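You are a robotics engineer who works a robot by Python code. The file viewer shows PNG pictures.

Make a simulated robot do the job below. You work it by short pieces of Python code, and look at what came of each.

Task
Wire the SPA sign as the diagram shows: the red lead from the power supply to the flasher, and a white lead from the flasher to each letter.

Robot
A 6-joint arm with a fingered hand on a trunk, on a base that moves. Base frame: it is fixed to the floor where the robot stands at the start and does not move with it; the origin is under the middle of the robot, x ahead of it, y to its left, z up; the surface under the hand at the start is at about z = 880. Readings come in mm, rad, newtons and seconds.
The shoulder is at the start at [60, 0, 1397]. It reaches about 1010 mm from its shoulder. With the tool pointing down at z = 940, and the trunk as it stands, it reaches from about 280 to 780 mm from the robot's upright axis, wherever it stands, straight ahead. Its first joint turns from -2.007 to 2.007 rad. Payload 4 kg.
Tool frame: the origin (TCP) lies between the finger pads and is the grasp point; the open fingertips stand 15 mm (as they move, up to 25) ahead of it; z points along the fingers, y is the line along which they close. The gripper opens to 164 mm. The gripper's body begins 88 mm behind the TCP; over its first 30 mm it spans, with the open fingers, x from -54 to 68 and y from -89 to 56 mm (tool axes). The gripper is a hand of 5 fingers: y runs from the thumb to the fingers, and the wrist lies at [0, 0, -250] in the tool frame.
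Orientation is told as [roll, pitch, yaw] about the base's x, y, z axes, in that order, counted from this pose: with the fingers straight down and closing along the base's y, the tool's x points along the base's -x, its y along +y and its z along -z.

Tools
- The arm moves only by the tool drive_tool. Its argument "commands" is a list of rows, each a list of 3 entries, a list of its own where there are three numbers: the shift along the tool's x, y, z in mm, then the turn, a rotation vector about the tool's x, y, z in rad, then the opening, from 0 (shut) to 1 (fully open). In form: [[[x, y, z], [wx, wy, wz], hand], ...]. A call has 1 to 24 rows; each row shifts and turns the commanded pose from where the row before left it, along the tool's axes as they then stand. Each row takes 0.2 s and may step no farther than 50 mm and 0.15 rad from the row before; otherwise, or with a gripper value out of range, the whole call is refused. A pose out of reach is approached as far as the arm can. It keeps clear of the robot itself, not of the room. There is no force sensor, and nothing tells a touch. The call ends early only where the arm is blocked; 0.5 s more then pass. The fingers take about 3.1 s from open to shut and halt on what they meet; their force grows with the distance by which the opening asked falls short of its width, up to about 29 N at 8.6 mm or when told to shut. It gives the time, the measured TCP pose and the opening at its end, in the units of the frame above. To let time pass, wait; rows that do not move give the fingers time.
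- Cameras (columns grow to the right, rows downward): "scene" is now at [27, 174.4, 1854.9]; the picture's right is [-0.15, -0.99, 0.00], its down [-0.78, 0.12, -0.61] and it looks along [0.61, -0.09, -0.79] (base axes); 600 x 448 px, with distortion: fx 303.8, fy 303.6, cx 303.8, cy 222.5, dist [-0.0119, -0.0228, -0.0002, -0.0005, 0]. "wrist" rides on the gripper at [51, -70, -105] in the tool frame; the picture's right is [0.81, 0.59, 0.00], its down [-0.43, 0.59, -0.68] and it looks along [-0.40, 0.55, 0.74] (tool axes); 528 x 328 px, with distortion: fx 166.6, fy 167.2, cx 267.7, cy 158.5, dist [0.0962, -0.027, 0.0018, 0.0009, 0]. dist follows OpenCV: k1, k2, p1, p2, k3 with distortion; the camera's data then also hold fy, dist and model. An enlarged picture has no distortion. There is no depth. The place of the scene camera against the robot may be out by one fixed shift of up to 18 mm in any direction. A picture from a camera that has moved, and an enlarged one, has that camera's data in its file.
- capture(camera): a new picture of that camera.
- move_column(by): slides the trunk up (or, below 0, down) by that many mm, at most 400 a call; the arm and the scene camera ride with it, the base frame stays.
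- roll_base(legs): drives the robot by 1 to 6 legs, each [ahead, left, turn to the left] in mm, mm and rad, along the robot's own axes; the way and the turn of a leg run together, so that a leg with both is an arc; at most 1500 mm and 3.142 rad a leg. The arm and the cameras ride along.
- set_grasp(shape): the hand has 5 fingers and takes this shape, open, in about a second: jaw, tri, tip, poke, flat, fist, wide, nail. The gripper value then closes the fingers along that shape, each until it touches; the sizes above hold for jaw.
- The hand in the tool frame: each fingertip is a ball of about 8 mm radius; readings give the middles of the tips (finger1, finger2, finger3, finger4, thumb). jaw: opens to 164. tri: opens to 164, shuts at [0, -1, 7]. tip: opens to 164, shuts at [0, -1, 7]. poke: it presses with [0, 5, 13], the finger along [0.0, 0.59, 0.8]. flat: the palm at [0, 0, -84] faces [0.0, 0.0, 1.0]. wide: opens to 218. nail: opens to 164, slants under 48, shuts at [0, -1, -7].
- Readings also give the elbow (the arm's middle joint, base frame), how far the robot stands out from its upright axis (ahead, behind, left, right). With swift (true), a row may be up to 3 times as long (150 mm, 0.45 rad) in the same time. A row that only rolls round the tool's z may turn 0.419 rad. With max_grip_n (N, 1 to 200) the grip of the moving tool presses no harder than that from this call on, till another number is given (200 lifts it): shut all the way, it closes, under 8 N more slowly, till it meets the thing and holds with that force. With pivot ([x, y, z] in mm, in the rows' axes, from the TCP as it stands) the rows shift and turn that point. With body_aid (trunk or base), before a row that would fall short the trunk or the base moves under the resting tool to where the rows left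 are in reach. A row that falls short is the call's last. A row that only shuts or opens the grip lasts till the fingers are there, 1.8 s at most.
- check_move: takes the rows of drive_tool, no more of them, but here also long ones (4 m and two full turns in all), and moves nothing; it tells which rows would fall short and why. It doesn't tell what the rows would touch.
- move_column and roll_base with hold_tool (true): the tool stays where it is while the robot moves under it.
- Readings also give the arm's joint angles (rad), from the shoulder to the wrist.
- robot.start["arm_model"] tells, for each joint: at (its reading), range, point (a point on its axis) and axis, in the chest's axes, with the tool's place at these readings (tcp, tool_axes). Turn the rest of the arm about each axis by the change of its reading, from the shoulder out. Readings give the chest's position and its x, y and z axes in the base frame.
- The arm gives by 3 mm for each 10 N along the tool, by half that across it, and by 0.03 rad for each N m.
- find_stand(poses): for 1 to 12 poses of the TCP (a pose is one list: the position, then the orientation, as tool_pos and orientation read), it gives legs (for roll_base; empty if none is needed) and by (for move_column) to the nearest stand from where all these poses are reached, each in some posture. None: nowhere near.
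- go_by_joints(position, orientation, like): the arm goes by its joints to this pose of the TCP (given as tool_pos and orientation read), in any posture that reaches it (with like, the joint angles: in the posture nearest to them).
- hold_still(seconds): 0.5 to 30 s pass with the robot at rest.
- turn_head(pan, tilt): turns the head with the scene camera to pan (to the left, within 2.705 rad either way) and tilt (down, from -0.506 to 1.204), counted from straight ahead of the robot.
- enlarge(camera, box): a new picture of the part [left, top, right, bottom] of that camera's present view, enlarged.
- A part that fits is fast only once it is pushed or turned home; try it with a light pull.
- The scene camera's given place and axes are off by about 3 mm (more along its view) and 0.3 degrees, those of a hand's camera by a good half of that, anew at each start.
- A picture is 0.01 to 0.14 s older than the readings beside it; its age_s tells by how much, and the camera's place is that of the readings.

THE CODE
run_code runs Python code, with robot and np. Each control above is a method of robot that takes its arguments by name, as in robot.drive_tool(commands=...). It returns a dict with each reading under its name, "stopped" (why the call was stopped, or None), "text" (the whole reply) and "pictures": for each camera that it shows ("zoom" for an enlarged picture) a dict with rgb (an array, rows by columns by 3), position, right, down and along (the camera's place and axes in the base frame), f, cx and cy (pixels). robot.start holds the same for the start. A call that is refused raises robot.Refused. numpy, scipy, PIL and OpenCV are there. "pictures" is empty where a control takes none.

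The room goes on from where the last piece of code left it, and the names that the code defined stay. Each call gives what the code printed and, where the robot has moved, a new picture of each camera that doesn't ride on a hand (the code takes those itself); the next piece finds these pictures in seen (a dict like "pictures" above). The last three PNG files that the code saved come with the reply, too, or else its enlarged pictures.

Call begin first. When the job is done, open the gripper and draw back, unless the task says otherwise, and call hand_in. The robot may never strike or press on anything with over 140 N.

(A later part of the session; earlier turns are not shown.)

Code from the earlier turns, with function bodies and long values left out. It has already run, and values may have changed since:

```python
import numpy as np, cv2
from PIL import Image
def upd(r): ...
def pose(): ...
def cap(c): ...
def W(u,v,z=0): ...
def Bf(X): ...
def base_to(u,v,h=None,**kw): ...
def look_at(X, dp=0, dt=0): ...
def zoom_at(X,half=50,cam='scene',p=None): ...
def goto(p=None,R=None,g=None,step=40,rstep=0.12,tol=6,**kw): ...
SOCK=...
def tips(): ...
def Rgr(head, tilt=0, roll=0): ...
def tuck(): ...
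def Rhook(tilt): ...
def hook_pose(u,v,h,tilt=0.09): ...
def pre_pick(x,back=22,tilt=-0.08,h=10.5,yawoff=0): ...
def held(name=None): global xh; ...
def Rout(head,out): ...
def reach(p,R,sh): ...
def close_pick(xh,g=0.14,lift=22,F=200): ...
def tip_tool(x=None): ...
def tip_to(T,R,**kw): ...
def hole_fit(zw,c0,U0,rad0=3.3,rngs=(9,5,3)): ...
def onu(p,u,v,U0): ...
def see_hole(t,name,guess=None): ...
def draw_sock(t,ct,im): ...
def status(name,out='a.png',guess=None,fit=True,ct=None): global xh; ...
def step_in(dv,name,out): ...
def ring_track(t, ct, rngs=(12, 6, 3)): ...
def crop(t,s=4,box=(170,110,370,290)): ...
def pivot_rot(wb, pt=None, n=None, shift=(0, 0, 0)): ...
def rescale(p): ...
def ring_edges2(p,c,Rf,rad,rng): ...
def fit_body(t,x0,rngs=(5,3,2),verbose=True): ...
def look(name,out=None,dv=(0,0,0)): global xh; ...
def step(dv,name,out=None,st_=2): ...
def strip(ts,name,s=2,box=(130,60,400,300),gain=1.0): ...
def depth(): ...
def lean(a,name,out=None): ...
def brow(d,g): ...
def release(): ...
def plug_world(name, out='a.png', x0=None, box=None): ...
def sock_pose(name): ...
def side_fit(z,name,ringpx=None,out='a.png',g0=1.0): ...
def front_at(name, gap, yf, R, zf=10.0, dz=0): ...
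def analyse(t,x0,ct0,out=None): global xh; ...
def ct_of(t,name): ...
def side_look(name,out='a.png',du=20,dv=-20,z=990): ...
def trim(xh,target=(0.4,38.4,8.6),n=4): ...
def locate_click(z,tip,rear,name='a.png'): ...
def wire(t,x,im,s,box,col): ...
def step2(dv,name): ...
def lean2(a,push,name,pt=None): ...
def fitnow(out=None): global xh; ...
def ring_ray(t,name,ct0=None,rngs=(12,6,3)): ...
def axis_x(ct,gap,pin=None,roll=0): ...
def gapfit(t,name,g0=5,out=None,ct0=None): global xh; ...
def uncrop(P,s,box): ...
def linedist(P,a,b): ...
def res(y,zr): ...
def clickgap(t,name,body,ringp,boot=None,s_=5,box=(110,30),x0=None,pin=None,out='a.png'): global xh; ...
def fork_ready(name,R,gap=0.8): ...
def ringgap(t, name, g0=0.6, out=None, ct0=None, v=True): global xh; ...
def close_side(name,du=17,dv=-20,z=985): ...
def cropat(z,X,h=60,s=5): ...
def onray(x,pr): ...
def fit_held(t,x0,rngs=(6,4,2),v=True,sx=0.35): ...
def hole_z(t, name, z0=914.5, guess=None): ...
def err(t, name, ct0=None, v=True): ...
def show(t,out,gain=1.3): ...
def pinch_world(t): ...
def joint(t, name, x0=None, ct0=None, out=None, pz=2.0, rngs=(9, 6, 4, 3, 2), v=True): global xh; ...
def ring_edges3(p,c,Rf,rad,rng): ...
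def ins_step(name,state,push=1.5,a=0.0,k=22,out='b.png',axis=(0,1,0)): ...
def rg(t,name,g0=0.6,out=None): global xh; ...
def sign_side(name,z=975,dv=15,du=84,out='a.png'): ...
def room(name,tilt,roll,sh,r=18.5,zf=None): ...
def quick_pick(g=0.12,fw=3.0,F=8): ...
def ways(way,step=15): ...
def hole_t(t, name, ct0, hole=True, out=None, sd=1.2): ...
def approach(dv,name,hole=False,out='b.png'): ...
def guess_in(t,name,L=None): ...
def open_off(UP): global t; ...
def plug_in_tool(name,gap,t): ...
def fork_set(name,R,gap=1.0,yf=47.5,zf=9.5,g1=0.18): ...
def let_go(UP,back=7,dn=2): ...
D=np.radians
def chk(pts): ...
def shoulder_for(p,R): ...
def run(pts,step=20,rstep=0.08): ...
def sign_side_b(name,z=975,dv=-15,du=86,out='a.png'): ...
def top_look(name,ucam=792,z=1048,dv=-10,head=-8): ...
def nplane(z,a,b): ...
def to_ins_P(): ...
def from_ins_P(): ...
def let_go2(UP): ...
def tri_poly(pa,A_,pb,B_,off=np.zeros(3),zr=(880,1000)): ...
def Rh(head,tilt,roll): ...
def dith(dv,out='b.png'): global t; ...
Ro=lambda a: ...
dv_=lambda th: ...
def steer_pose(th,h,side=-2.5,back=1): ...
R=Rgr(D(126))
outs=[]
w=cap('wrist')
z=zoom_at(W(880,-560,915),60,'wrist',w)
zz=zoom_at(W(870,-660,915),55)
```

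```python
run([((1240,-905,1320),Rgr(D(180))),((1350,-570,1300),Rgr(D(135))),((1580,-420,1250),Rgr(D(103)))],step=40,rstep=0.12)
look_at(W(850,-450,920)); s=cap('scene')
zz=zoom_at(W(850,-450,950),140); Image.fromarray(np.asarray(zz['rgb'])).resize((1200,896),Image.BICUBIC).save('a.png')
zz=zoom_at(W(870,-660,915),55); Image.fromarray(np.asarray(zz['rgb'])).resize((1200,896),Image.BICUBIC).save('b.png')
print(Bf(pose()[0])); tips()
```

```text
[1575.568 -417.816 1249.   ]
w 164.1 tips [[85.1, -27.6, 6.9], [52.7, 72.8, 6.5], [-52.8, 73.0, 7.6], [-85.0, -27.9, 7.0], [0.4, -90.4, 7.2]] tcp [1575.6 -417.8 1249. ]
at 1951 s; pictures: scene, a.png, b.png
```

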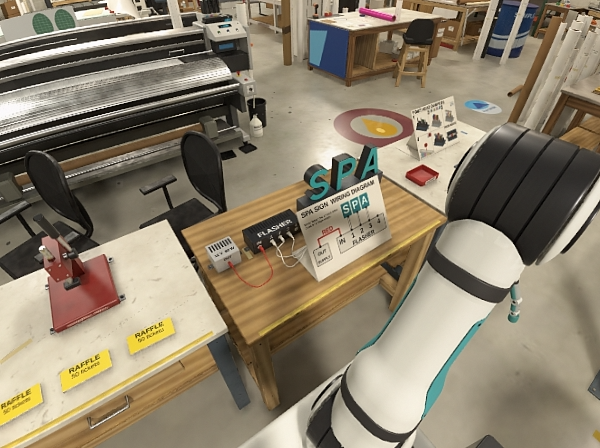

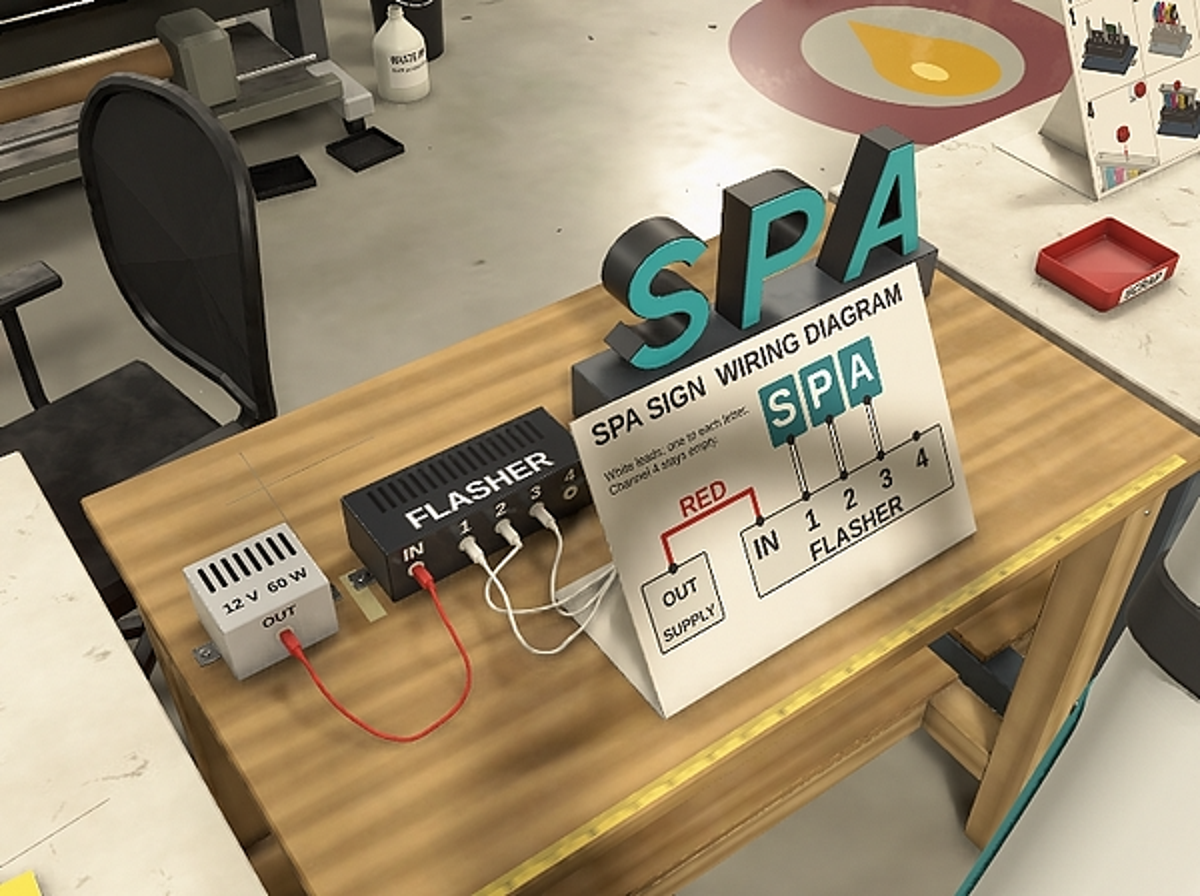

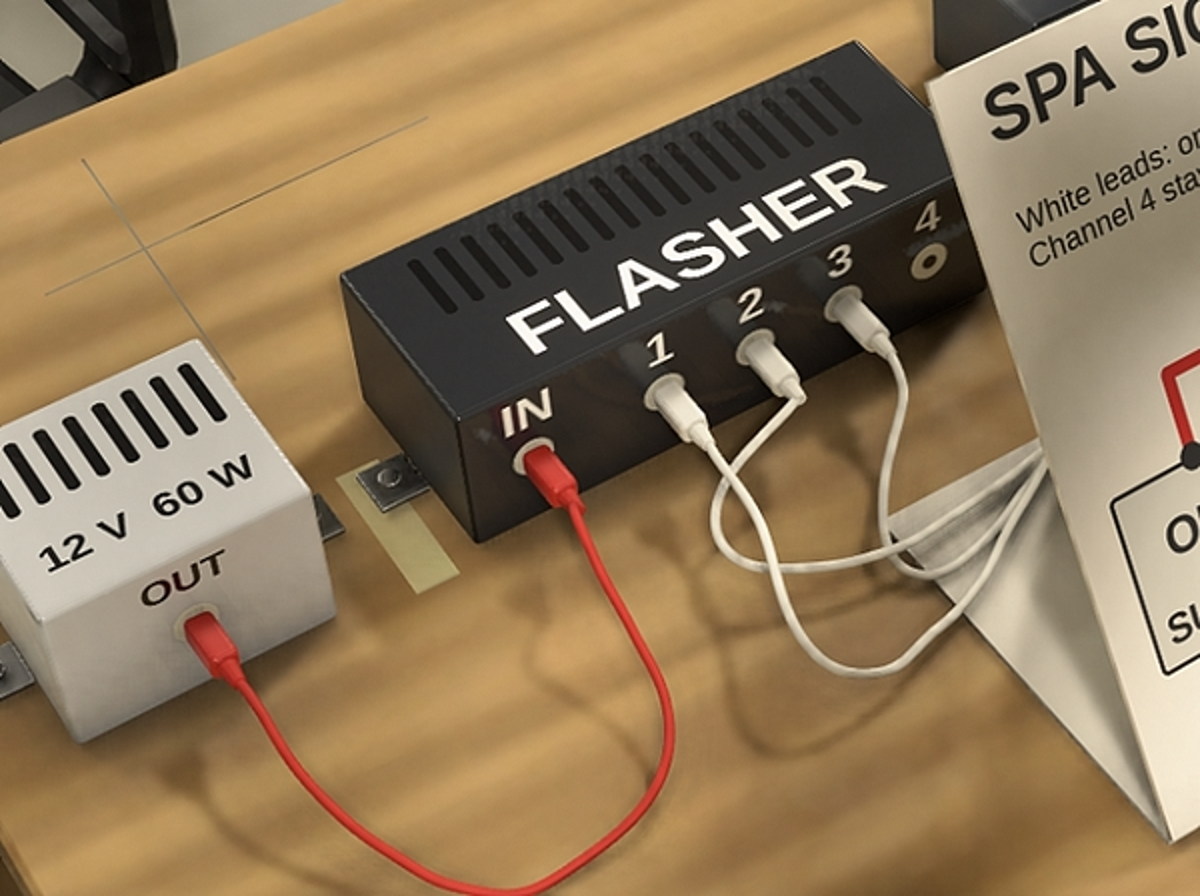

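Request:
hand_in()

```text
Handed in.
```

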